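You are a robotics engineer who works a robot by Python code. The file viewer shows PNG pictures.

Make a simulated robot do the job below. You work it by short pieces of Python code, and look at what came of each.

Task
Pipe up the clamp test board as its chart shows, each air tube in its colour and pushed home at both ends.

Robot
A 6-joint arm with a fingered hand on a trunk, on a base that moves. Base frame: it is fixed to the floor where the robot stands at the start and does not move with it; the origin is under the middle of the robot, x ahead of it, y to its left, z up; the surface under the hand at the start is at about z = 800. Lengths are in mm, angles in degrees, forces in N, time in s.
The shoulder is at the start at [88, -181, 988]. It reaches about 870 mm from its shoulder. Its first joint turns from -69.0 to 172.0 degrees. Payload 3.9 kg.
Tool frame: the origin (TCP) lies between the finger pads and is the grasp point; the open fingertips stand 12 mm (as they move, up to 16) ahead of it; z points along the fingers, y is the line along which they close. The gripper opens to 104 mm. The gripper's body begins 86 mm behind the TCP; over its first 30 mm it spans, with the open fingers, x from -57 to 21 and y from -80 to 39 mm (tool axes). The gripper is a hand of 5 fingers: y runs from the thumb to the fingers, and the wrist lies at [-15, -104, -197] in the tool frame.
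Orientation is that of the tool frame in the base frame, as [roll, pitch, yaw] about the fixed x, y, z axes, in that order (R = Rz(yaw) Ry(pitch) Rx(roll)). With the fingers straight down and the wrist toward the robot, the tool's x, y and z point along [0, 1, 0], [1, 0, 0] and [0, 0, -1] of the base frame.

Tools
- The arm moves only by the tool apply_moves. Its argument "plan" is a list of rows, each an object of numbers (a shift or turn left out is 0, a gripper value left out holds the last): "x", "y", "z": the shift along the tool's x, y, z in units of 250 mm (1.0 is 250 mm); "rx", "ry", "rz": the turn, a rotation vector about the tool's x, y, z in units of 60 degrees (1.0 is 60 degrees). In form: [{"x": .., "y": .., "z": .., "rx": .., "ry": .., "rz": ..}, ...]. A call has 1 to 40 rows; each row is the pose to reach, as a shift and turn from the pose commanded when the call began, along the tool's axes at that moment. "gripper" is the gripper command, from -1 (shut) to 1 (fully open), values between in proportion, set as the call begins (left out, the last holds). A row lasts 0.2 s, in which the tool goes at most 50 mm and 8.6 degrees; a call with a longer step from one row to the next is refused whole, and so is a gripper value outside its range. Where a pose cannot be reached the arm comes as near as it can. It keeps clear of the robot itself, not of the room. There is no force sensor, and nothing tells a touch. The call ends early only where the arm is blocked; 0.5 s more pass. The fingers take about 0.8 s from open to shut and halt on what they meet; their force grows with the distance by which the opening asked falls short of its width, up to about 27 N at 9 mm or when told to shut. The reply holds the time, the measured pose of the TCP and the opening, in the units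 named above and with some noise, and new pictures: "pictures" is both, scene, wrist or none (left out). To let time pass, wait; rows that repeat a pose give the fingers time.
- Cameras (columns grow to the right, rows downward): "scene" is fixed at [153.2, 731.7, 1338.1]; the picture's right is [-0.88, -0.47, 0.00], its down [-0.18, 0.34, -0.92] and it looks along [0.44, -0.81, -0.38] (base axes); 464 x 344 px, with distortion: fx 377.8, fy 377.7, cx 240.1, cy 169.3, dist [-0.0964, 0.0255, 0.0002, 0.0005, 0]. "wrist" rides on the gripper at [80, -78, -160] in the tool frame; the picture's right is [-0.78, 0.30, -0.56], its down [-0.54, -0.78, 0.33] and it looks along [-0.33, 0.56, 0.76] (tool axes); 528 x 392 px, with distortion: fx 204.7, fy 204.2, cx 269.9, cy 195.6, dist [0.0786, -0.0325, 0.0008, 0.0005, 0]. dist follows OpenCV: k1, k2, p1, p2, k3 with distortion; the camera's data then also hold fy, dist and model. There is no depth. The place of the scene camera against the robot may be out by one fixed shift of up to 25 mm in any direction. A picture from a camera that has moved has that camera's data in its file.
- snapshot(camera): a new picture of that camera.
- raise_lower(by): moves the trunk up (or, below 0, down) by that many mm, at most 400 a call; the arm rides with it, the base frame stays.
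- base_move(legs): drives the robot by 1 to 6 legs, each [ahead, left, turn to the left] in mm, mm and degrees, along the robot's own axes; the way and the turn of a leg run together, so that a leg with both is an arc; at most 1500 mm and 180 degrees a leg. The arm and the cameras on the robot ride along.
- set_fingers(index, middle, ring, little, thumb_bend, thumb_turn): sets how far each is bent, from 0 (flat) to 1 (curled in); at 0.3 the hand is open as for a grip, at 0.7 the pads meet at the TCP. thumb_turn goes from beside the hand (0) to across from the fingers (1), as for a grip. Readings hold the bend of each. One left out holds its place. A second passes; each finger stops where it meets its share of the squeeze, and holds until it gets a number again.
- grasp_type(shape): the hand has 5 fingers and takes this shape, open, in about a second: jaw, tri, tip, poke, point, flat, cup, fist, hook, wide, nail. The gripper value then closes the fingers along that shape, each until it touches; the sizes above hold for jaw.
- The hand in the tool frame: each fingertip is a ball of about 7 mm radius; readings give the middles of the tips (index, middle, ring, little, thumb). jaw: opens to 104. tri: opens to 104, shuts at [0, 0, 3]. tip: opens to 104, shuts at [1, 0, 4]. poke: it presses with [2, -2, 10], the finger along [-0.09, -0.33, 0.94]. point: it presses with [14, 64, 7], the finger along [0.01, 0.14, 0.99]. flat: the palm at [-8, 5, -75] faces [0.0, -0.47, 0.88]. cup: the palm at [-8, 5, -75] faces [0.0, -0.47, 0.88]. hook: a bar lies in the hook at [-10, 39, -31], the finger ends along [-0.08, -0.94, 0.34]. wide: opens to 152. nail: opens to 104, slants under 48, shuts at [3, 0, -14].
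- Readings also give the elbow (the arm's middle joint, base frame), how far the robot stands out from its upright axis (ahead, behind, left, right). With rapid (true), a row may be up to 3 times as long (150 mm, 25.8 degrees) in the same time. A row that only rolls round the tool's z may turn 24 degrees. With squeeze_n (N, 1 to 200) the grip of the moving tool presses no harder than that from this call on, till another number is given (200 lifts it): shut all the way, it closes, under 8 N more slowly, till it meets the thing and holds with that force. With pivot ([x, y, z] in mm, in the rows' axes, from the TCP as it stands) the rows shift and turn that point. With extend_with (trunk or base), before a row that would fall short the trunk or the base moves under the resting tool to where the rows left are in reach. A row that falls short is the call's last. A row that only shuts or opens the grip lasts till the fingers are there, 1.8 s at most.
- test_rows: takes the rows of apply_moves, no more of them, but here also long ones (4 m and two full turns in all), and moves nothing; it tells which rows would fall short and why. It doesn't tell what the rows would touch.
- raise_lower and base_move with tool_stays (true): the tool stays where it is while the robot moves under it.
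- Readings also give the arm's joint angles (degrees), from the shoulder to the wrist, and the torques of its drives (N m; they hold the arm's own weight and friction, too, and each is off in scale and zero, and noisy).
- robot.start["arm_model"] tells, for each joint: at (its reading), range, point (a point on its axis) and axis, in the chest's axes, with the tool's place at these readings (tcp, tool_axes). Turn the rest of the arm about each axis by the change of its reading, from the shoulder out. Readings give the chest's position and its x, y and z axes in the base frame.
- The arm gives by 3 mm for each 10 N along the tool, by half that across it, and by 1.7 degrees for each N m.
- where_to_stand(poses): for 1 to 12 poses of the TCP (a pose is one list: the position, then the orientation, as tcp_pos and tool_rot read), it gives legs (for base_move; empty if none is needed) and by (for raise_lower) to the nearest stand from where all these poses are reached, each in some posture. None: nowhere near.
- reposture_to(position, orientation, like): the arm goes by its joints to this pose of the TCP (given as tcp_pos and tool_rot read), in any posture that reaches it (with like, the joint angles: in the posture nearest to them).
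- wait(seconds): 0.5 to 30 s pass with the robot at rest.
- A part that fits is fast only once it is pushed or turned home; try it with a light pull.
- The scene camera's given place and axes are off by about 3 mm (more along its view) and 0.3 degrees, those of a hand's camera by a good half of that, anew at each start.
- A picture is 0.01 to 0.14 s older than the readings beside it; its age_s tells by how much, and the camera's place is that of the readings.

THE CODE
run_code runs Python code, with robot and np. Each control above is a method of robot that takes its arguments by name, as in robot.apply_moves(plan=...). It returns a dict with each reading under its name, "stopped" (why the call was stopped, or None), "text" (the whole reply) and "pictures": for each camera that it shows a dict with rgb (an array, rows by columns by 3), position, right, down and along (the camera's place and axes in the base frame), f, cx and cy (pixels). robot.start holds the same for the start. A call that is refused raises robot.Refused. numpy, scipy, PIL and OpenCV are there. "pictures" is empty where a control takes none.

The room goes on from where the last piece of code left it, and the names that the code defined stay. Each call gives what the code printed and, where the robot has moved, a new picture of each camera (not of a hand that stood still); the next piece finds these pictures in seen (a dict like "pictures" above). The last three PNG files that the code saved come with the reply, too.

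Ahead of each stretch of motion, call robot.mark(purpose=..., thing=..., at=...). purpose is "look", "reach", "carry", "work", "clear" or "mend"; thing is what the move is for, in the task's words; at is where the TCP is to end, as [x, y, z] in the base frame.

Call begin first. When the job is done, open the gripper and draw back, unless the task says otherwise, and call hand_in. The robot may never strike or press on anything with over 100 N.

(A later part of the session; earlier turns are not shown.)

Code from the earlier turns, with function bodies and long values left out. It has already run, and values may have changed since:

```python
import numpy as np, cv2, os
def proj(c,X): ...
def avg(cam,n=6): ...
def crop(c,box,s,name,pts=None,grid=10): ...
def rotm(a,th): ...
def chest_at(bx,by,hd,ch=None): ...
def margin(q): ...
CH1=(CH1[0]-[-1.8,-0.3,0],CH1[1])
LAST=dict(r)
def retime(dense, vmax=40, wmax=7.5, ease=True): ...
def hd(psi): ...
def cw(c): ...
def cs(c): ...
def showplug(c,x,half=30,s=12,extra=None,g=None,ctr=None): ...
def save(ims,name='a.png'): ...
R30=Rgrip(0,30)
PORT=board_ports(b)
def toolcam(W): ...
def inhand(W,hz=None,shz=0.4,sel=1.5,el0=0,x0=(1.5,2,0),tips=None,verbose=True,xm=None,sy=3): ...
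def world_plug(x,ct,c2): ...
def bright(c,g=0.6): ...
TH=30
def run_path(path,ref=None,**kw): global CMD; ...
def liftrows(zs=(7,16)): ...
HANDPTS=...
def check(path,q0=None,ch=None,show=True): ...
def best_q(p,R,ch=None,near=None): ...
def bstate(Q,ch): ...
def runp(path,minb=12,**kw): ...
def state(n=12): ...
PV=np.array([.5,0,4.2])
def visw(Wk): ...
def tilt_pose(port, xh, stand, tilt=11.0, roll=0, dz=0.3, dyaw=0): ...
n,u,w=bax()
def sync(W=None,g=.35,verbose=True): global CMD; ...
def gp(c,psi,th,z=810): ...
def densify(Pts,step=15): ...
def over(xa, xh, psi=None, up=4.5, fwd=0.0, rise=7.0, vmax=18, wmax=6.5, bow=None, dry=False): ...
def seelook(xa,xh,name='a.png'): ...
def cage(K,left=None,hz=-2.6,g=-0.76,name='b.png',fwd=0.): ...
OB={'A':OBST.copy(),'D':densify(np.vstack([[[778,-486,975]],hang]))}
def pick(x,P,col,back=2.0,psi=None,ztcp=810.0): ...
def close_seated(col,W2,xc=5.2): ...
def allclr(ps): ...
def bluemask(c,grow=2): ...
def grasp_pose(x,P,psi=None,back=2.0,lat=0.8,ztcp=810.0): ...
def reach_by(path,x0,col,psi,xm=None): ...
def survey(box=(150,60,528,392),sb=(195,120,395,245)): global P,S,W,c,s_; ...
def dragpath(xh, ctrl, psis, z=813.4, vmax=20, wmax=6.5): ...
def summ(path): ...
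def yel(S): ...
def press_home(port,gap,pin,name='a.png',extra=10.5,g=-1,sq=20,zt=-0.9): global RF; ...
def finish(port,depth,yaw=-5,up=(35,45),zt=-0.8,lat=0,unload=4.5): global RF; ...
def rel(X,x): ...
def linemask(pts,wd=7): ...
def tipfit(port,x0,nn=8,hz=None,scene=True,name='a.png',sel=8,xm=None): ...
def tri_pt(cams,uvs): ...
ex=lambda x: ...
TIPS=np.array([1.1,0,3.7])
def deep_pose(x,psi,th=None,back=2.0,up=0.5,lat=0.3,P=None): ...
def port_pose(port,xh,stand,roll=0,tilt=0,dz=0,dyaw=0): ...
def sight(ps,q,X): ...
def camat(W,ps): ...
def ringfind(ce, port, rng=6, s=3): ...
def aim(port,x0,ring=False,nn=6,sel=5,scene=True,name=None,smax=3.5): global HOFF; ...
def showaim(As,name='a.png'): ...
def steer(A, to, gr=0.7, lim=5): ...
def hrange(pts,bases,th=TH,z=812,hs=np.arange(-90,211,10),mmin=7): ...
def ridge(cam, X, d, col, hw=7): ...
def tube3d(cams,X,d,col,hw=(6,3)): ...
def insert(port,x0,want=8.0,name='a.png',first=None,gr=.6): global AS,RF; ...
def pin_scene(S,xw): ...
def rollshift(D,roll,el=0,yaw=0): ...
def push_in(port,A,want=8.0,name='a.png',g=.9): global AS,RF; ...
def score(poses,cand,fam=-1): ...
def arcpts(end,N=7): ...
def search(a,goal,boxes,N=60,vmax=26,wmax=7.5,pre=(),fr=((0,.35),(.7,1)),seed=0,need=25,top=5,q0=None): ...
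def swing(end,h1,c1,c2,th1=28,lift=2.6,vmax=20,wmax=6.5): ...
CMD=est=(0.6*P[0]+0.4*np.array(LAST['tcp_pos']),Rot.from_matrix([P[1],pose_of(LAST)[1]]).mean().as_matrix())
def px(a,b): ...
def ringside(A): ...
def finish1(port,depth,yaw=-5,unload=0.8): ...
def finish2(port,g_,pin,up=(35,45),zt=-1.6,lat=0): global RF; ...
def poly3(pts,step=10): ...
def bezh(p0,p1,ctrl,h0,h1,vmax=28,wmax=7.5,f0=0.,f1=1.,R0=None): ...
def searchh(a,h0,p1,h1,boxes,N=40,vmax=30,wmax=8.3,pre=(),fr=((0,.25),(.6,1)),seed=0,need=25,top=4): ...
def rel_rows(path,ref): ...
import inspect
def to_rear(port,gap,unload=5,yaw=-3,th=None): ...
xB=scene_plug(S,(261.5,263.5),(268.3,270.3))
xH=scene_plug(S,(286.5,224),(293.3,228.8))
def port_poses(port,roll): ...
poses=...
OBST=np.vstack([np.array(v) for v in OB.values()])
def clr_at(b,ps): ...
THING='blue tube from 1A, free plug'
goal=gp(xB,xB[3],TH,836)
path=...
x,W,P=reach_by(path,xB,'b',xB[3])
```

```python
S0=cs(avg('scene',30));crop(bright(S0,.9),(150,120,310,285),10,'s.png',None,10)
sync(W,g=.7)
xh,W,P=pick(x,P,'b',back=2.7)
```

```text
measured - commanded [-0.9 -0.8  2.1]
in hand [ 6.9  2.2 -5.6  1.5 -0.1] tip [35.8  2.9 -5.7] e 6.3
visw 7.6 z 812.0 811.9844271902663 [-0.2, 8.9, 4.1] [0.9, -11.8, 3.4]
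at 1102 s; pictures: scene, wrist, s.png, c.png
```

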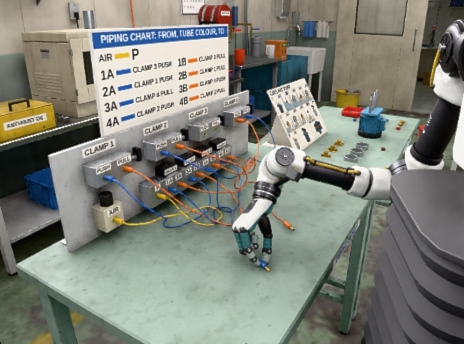

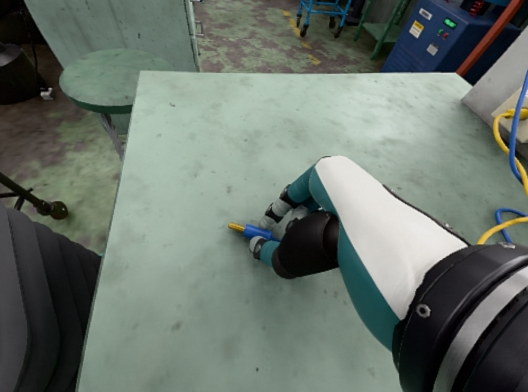

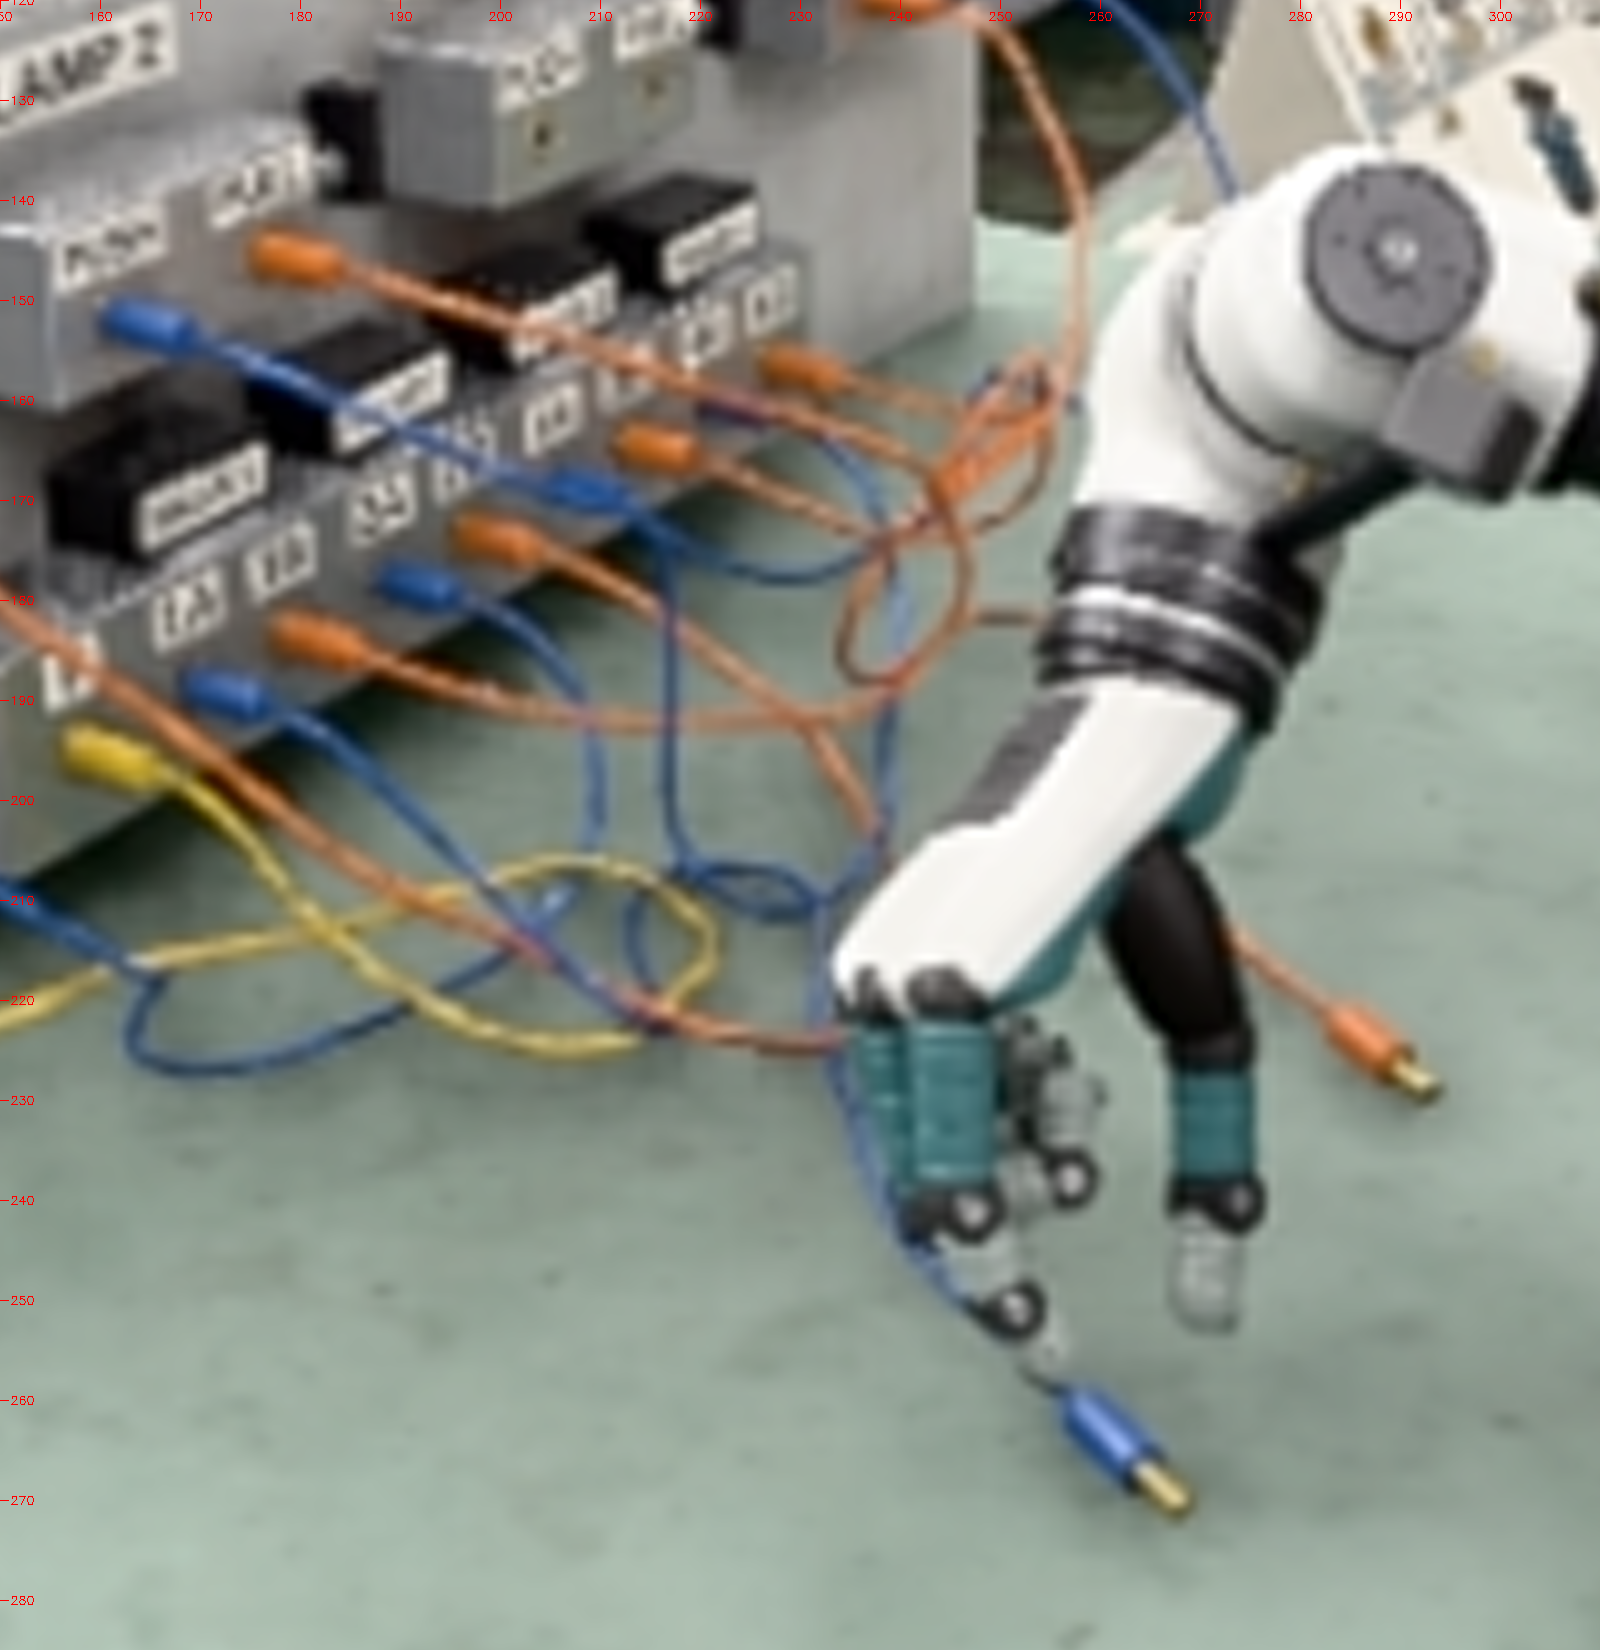

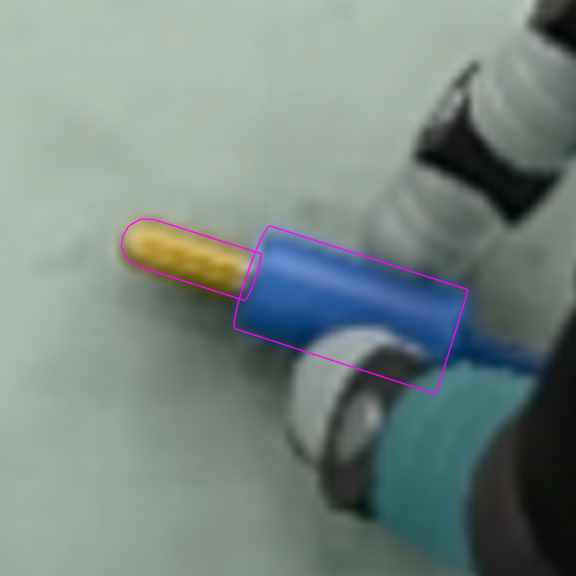

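```python
xa=xH.copy();xa[:2]+=[1.0,-1.2];psi=xa[3]+19
pth=over(xa,xh,psi,rise=2.5,vmax=18,dry=True);print(robot.test_rows(plan=rel_rows(pth,CMD))['text'][:100],pth[-1][0])
robot.mark(purpose='carry',thing=THING+' onto the orange plug, to seat it deeper in the pinch',at=pth[-1][0].round(0).tolist())
r=runp(pth,minb=8)
K=seelook(xa,xh)
```

```text
rows 16 ikerr 0.0 margin 27 sv 67 dq 4 board 200 table 16 q end [  3.  47.   0.  88.  92. -88. -45.]
every row is in reach
fingertips at the last pose, as now bent (base frame): [[464.0, -91.0, 826.0], [ 462.7 -100.   829.2]
rows 16 ikerr 0.0 margin 27 sv 67 dq 4 board 200 table 16 q end [  3.  47.   0.  88.  92. -88. -45.]
t 1106.2 tcp [463.7, -100.6, 827.7] rot [180.0, -28.7, 164.9] open 7.4 stopped None
  q [3.1, 46.9, 0.0, 88.3, 92.1, -88.5, -44.7] base [25.8, 103.4, 21.9] trunk [-384.0, 73.0]
  bend [0.66, 0.99, 1.0, 1.0, 0.66, 1.0] tips [[1.0, 10.4, 4.2], [-8.1, -3.1, -57.0], [-25.2, -6.0, -62.8], [-36.7, -7.5, -68.1], [0.9, -11.8, 3.4]]
visw 7.4 anvil [456.  -98.7 147.2] sd [0.4 0.3] held [458.7 -99.6 824.8] 166.4 | ahead -2.7 left -0.7 z 827.7 830.3980960007059 829.1930539904812
at 1106 s; pictures: scene, wrist, a.png
```

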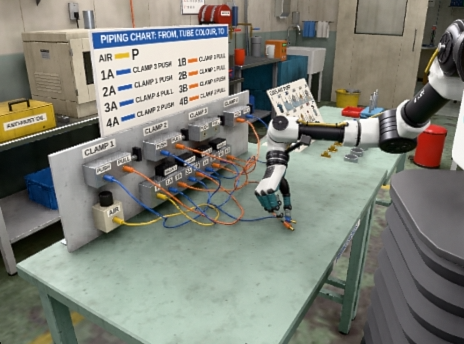

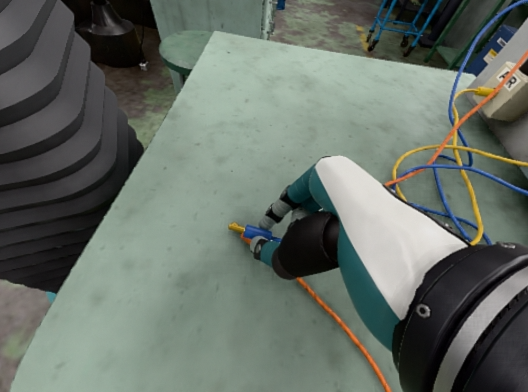

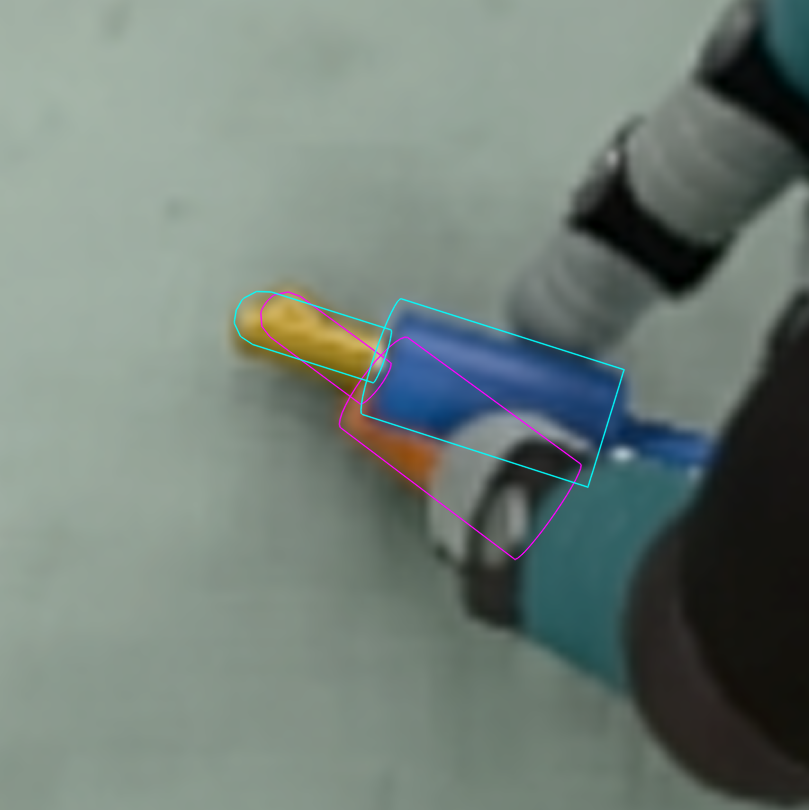

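```python
xh2,ct,m=inhand(K['W'],hz=-5.7,x0=(6.5,2.8,3));K=seelook(xa,xh2,'a.png')
S=cs(avg('scene',30));p_=proj(S,[K['X']])[0]
save([showplug(bright(S,.8),np.r_[K['X'],K['psi'],0],16,22,ctr=p_),showplug(bright(S,.8),K['xa'],16,22,ctr=p_)],'b.png')
```

```text
in hand [ 6.2  2.2 -5.7  2.7 -0.2] tip [35.   3.6 -5.8] e 12.7
visw 7.4 anvil [456.1 -98.7 146.8] sd [0.3 0.3] held [459.4 -99.8 824.8] 167.6 | ahead -3.4 left -0.9 z 827.7 830.3980960007059 829.1930539904812
at 1106 s; pictures: a.png, b.png
```

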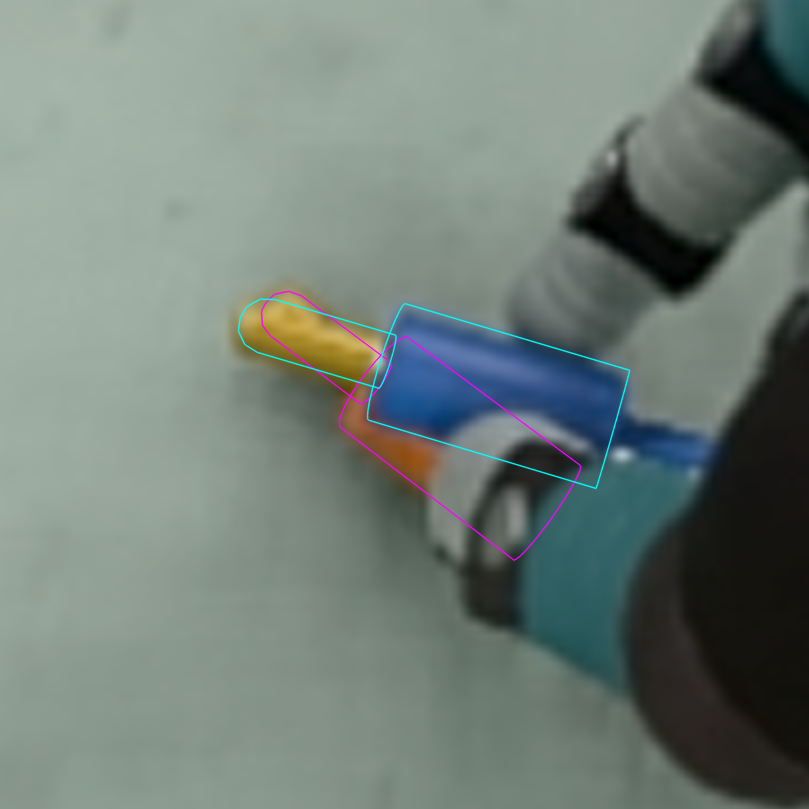

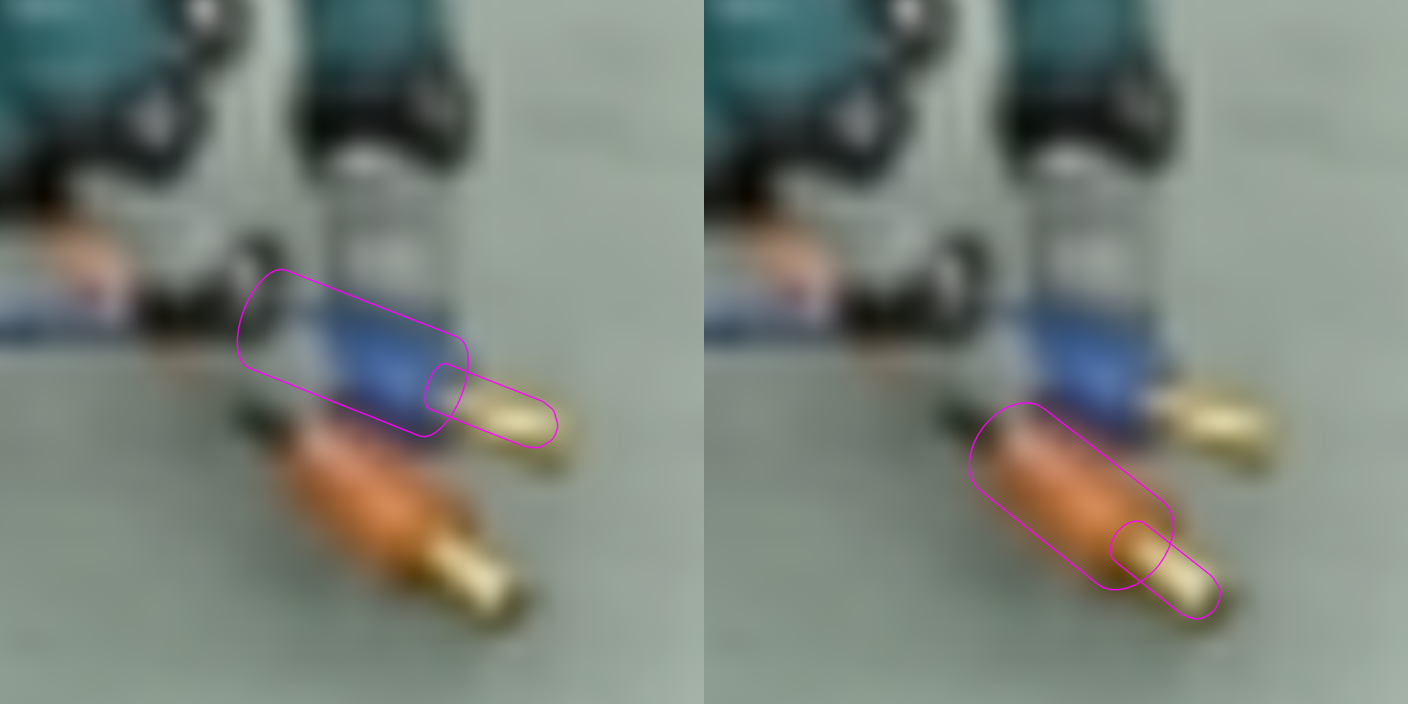

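```python
z2,W2=cage(K,-0.7,hz=-2.3)
```

```text
contact z 825.1 (expected 824.8) -> hz -2.2 [1.0, 12.0, 3.9] [1.8, -15.0, 2.9] visw 11.3
at 1109 s; pictures: scene, wrist, b.png
```

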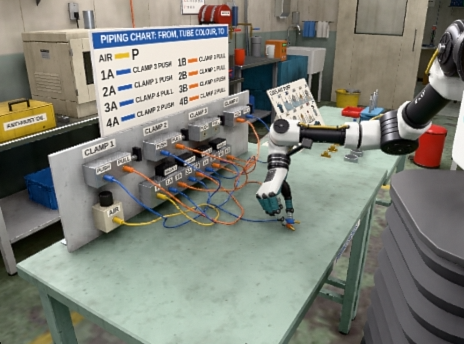

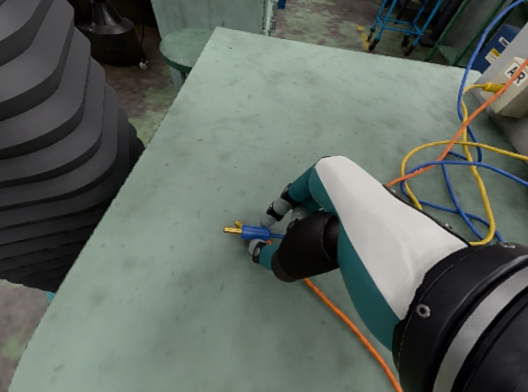

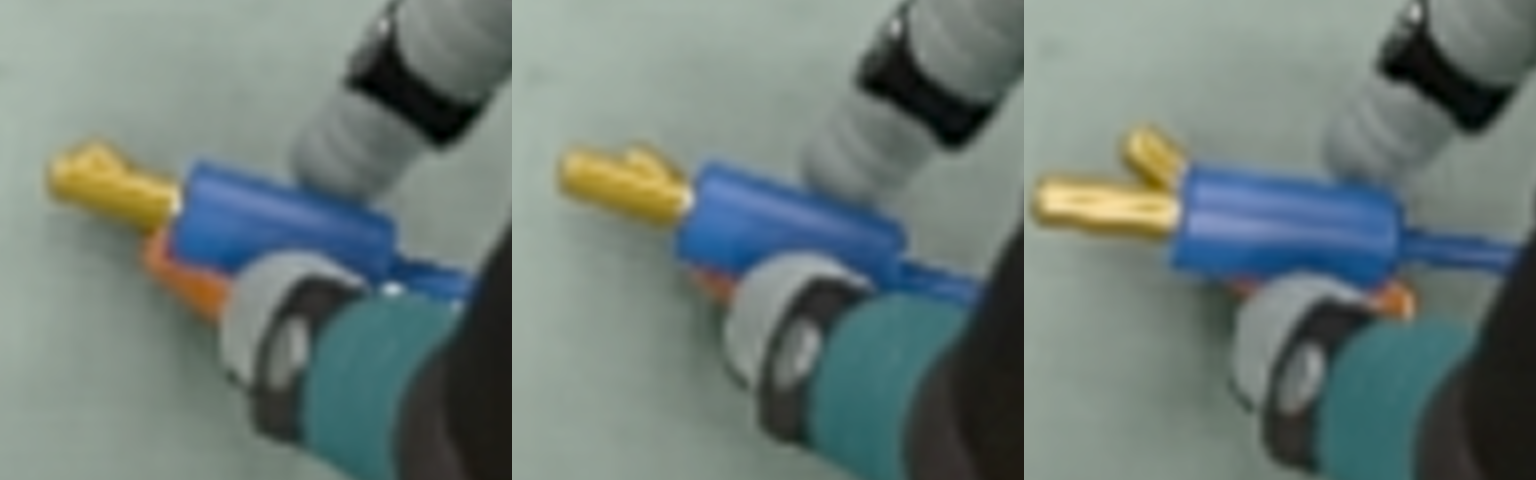

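```python
xc,ct,m=inhand(W2,hz=-2.2,x0=(8,2.5,14),sel=5)
S=cs(avg('scene',30));X,d=world_plug(xc,toolcam(W2),cw(W2));p_=proj(S,[X])[0];xw=np.r_[X,np.degrees(np.arctan2(d[1],d[0])),np.degrees(np.arcsin(d[2]))];print(xw,PV,R30@PV,R30@TIPS)
save([showplug(bright(ct,.8),xc,36,9),showplug(bright(S,.8),xw,16,20,ctr=p_)],'b.png')
```

```text
in hand [ 8.7  3.7 -2.2 12.5  0.3] tip [36.9  9.9 -2. ] e 9.5
[ 450.8 -100.   818.9  177.5    0.9] [0.5 0.  4.2] [ 2.4  0.  -3.5] [ 2.7  0.  -2.8]
at 1109 s; pictures: b.png
```

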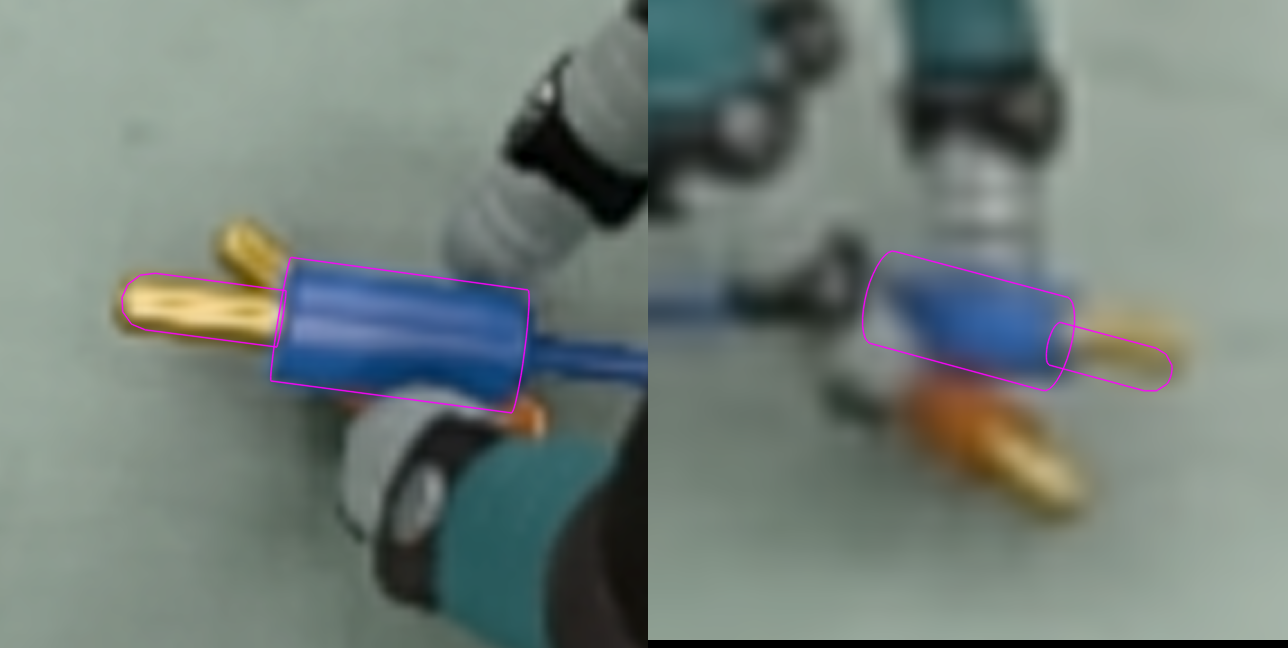

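```python
p0,R0=CMD;ps0=166.;pv=R0@PV;pth=[]
for f in (.5,1):
    Q=rotm(w,np.radians(7*f));pth.append((p0+f*(1.8*hd(176)+0.6*hd(266))+pv-Q@pv,Q@R0))
check(pth);r=run_path(pth);W2,P=state(8);print('visw',visw(W2)[3])
xh=close_seated('b',W2,xc=7)
```

```text
rows 2 ikerr 0.0 margin 20 sv 68 dq 4 board 192 table 25 q end [  6.  44.   0.  85.  89. -95. -51.]
visw 11.199999999999363
in hand [ 8.9  4.6 -2.8  8.3  0. ] tip [37.5  8.7 -2.8] e 10.6
hz -2.8 [0.9, 9.0, 3.9] [0.8, -12.9, 2.4] visw 9.2
at 1112 s; pictures: scene, wrist, b.png
```

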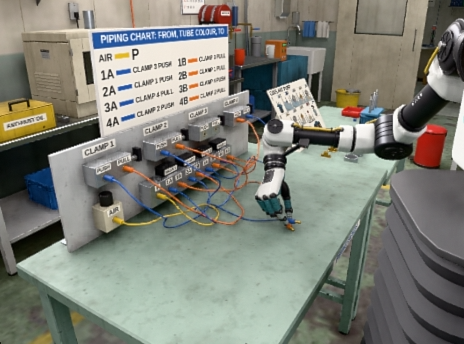

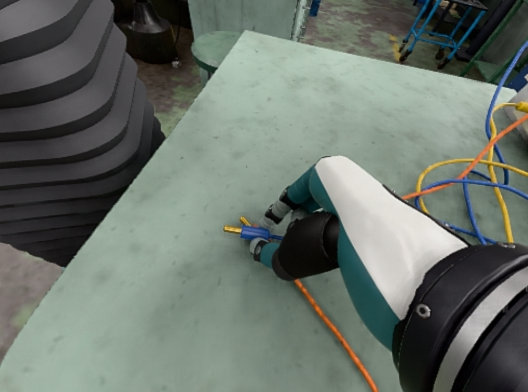

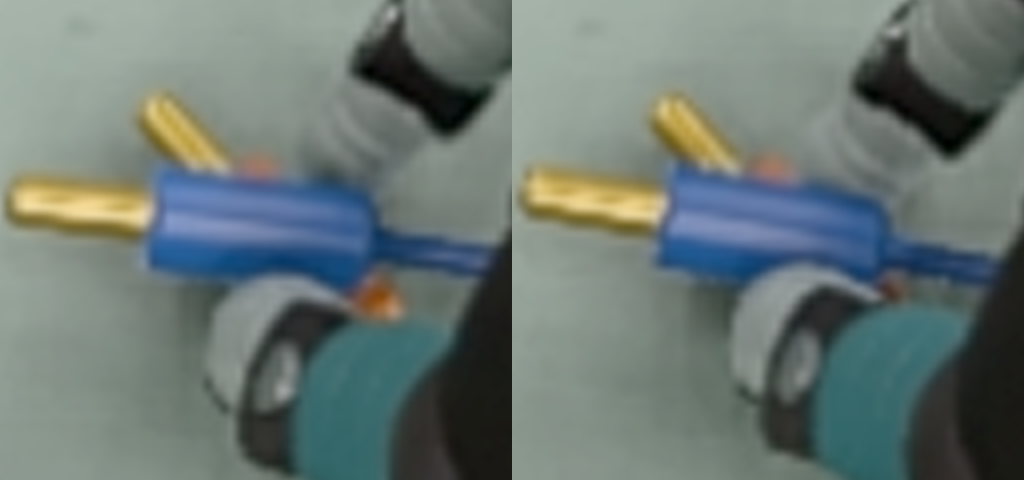

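```python
S=cs(avg('scene',40));W,P=state(20)
crop(bright(S,.9),(165,150,305,245),13,'s.png',None,10)
crop(bright(cw(W),.9),(370,90,528,270),9,'w.png',None,10)
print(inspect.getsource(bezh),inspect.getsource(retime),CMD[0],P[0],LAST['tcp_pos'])
```

```text
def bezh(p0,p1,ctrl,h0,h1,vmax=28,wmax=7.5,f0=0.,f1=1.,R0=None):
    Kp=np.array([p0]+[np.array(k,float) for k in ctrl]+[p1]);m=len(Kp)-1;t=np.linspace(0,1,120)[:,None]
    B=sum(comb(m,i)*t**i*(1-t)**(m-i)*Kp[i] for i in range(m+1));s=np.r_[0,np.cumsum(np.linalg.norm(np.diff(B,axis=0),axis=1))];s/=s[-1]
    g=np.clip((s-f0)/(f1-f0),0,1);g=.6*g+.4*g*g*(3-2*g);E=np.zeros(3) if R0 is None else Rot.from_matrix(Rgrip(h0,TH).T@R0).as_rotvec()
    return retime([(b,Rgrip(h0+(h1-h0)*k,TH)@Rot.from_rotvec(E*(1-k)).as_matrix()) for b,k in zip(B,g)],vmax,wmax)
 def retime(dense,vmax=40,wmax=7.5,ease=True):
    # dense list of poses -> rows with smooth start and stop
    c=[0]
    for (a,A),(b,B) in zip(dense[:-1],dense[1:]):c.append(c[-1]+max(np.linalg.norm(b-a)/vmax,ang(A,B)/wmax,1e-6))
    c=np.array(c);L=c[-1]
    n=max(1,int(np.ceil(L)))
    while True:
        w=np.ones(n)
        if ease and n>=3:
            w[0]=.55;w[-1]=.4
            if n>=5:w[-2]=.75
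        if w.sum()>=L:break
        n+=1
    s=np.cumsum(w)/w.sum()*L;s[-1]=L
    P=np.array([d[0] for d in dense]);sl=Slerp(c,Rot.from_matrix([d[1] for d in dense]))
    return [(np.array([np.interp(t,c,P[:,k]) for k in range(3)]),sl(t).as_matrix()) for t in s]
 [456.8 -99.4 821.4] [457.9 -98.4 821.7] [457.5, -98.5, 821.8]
at 1112 s; pictures: s.png, w.png
```

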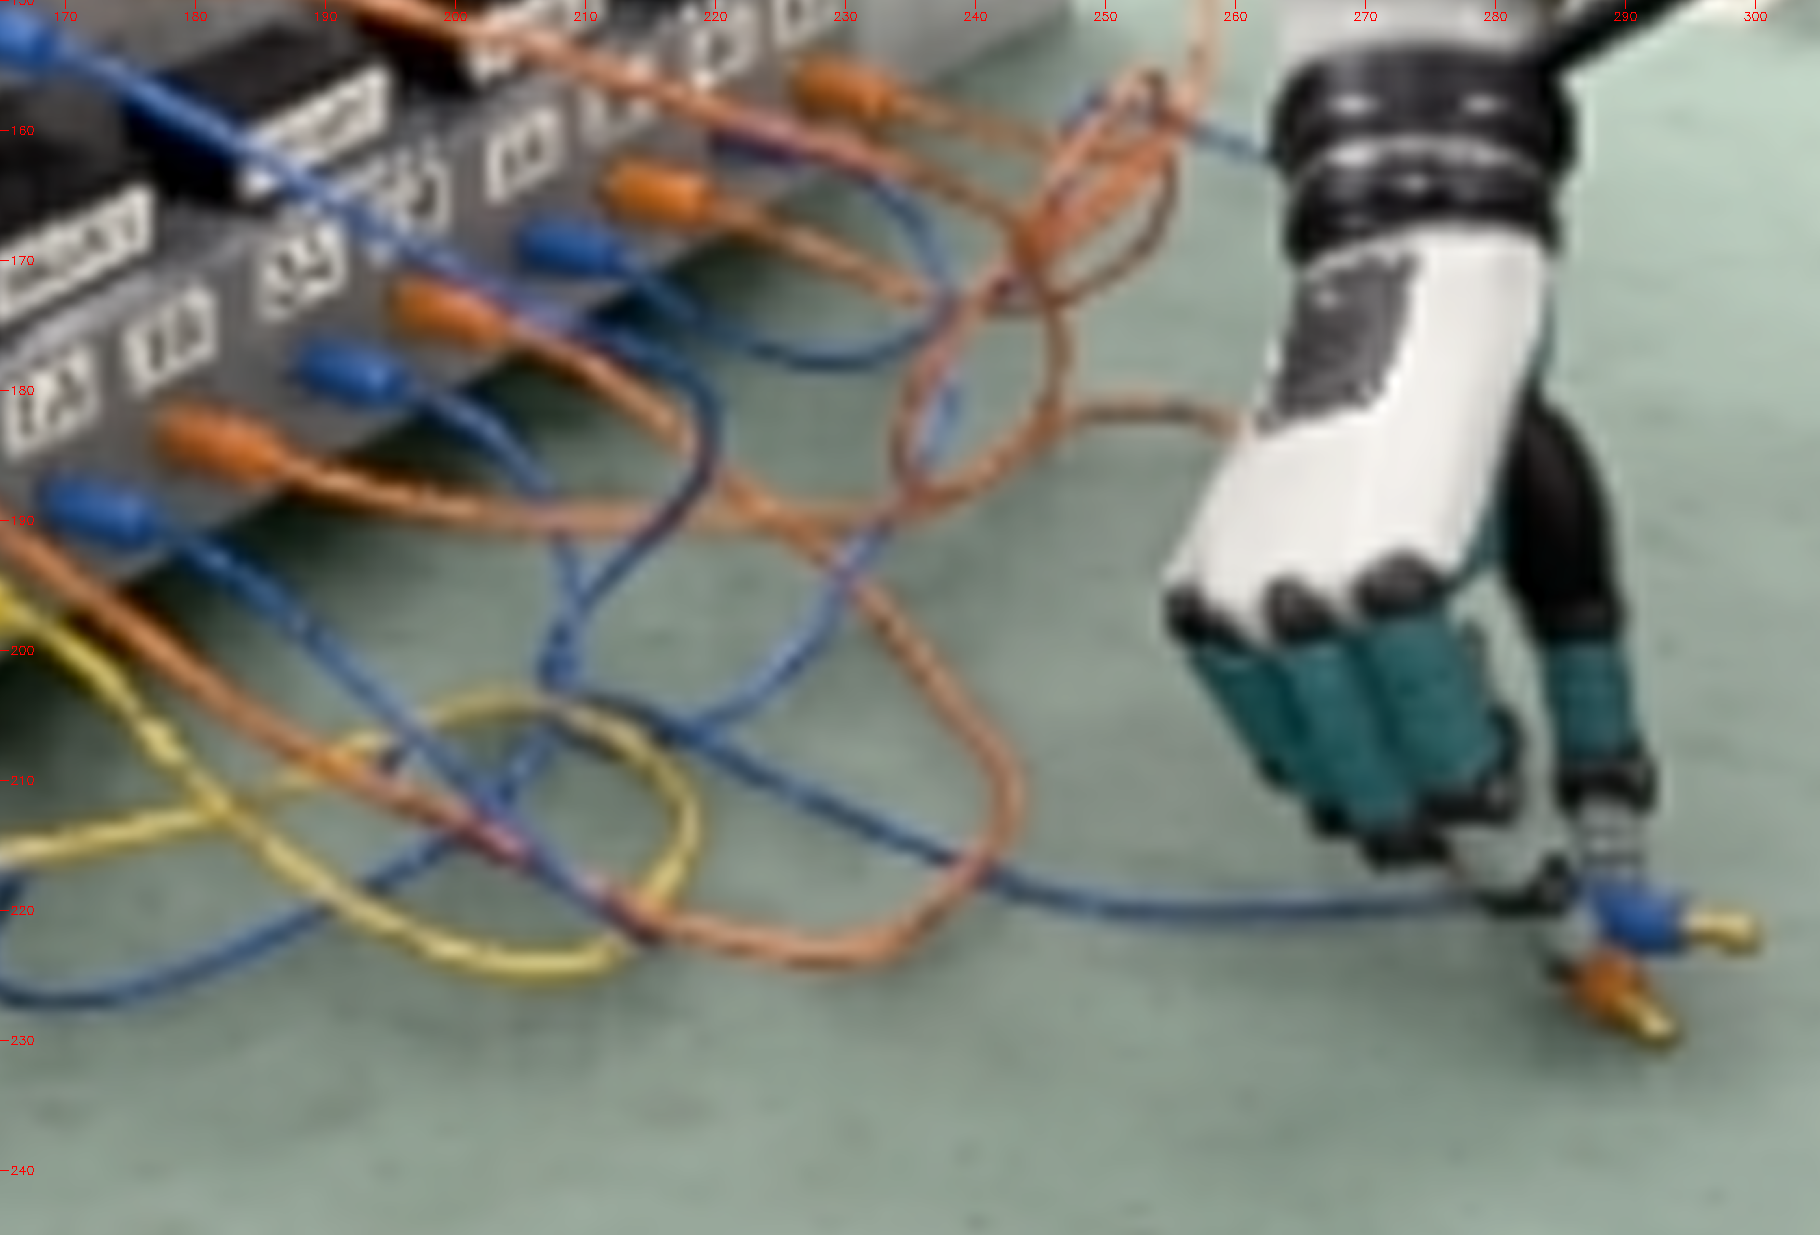

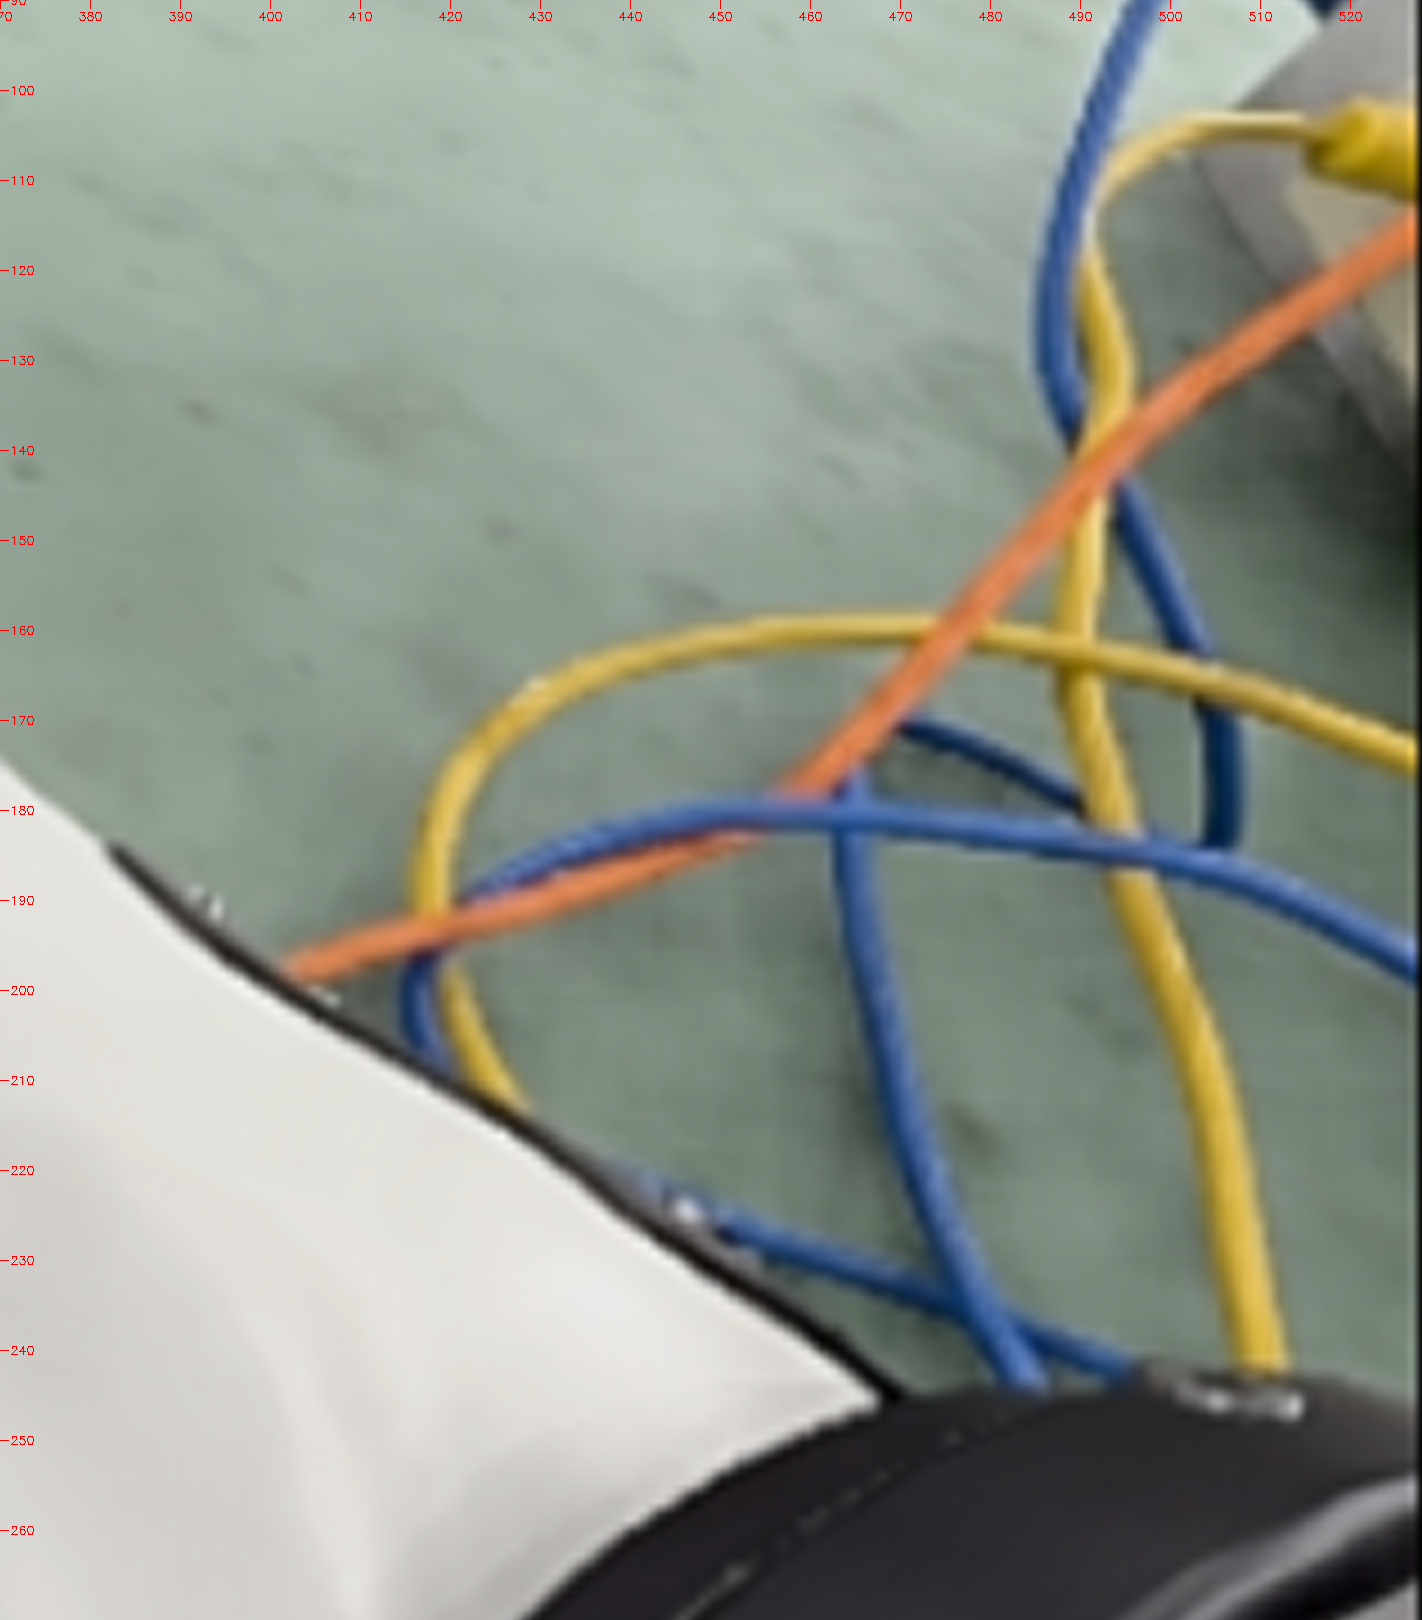

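```python
OB['C2']=densify([PORT['C2PUSH'],PORT['C2PUSH']-25*n,(741,-25,968),(705,-45,940),(680,-75,900),(680,-80,850),(690,-80,815)],10)
OBST=np.vstack([np.array(v) for v in OB.values()])
xq=np.array([7.5,2.5,-2.8,2,0]);pre=liftrows((2.5,7,14));a=pre[-1]
h0=np.degrees(np.arctan2(a[1][1,0],a[1][0,0]));print(h0)
gmid=tilt_pose('C3PUSH',xq,75,tilt=0,roll=0,dz=3);hg=np.degrees(np.arctan2(gmid[1][1,0],gmid[1][0,0]));print(gmid[0],hg)
path=searchh(a,h0,gmid[0],hg,[((420,-100,850),(520,20,900)),((480,-80,840),(600,60,920)),((520,-200,900),(620,-60,1010))],N=90,vmax=24,wmax=8.0,pre=pre,fr=((0,.1),(.45,.8)),need=30,top=6)
print(summ(path));print(robot.test_rows(plan=rel_rows(path[:40],CMD))['text'][:100])
for i,(p,R) in enumerate(path):print(i,p.round(0),round(np.degrees(np.arctan2(R[1,0],R[0,0]))),end=' | ')
```

```text
171.75306137566488
[ 682.5 -220.7  980.7] -4.5927091028294145
sv 53 mg 12 dq 13 clr 40 board 101 rows 30 [(490, 10, 850), (550, 0, 920), (550, -170, 910)] (0.0, 0.78)
sv 55 mg 10 dq 13 clr 52 board 101 rows 30 [(510, 0, 860), (560, -20, 850), (560, -160, 990)] (0.0, 0.79)
sv 65 mg 12 dq 11 clr 36 board 101 rows 31 [(420, -20, 860), (570, 50, 860), (580, -120, 960)] (0.02, 0.78)
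sv 50 mg 11 dq 14 clr 40 board 101 rows 31 [(460, 0, 890), (590, -30, 910), (600, -150, 970)] (0.03, 0.76)
sv 49 mg 9 dq 14 clr 48 board 101 rows 31 [(430, -30, 900), (600, -20, 850), (580, -130, 1010)] (0.01, 0.72)
sv 61 mg 10 dq 12 clr 49 board 101 rows 32 [(480, -10, 890), (590, 60, 870), (560, -180, 980)] (0.07, 0.75)
rows 30 ikerr 0.0 margin 12 sv 53 dq 13 board 101 table 28 q end [ 26.  27.   0.  84. -19. -98. 111.]
obst 47.0 pin 45
True
every row is in reach
fingertips at the last pose, as now bent (base frame): [[688.0, -229.0, 975.0]
0 [457. -99. 824.] 172 | 1 [457. -99. 828.] 172 | 2 [457. -99. 835.] 172 | 3 [460. -89. 837.] 167 | 4 [467. -72. 841.] 159 | 5 [473. -59. 846.] 151 | 6 [481. -48. 851.] 144 | 7 [489. -40. 858.] 136 | 8 [498. -35. 865.] 128 | 9 [507. -35. 873.] 120 | 10 [515. -38. 880.] 112 | 11 [523. -43. 887.] 104 | 12 [530. -50. 892.] 96 | 13 [536. -58. 897.] 88 | 14 [542. -66. 902.] 80 | 15 [548. -75. 906.] 72 | 16 [553. -84. 910.] 64 | 17 [559. -94. 914.] 56 | 18 [ 564. -103.  917.] 48 | 19 [ 570. -113.  921.] 40 | 20 [ 577. -123.  925.] 32 | 21 [ 583. -134.  928.] 24 | 22 [ 591. -145.  933.] 16 | 23 [ 600. -157.  937.] 8 | 24 [ 611. -169.  943.] 0 | 25 [ 625. -184.  950.] -5 | 26 [ 642. -198.  959.] -5 | 27 [ 660. -210.  969.] -5 | 28 [ 675. -217.  976.] -5 | 29 [ 683. -221.  981.] -5 |
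at 1112 s; pictures: scene, wrist
```

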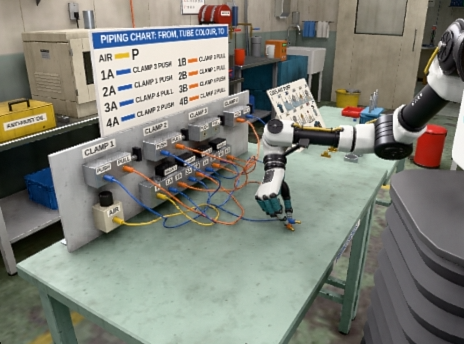

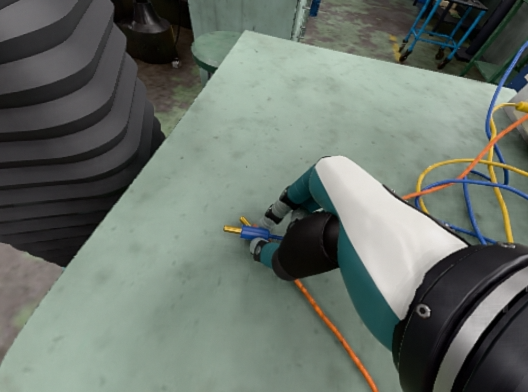

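```python
robot.mark(purpose='carry',thing=THING+' to CLAMP 3 PUSH',at=path[-1][0].round(0).tolist())
k=13;r=runp(path[:k+1],minb=8,gripper=-1,squeeze_n=10)
W,P=state(10);x2,ct,m=inhand(W,hz=-2.8,x0=(8,3,4),sel=8);print('visw %.1f'%visw(W)[3],r['fingertips'][0],r['fingertips'][4])
S=cs(avg('scene',20));save([showplug(bright(ct,.8),x2,36,8),crop(bright(S,.9),(175,140,305,255),8,None,None,10)],'a.png')
```

```text
rows 14 ikerr 0.0 margin 20 sv 55 dq 13 board 192 table 28 q end [-20.  50.   0. 120.  31. -46.  62.]
t 1115.4 tcp [536.9, -58.0, 895.7] rot [-179.3, -28.3, 87.5] open 8.0 stopped None
  q [-19.3, 49.4, 0.0, 120.4, 31.8, -47.6, 61.5] base [25.8, 103.4, 21.9] trunk [-384.0, 73.0]
  bend [0.68, 1.0, 1.0, 1.0, 0.66, 1.0] tips [[0.9, 9.0, 3.9], [-9.4, -1.6, -59.5], [-25.4, -5.0, -64.7], [-37.4, -5.2, -70.7], [2.3, -12.1, 3.1]]
in hand [ 9.6  3.3 -2.8  4.7  1.3] tip [38.4  5.7 -2.1] e 6.0
visw 8.7 [0.9, 9.0, 3.9] [2.3, -12.1, 3.1]
at 1115 s; pictures: scene, wrist, a.png
```

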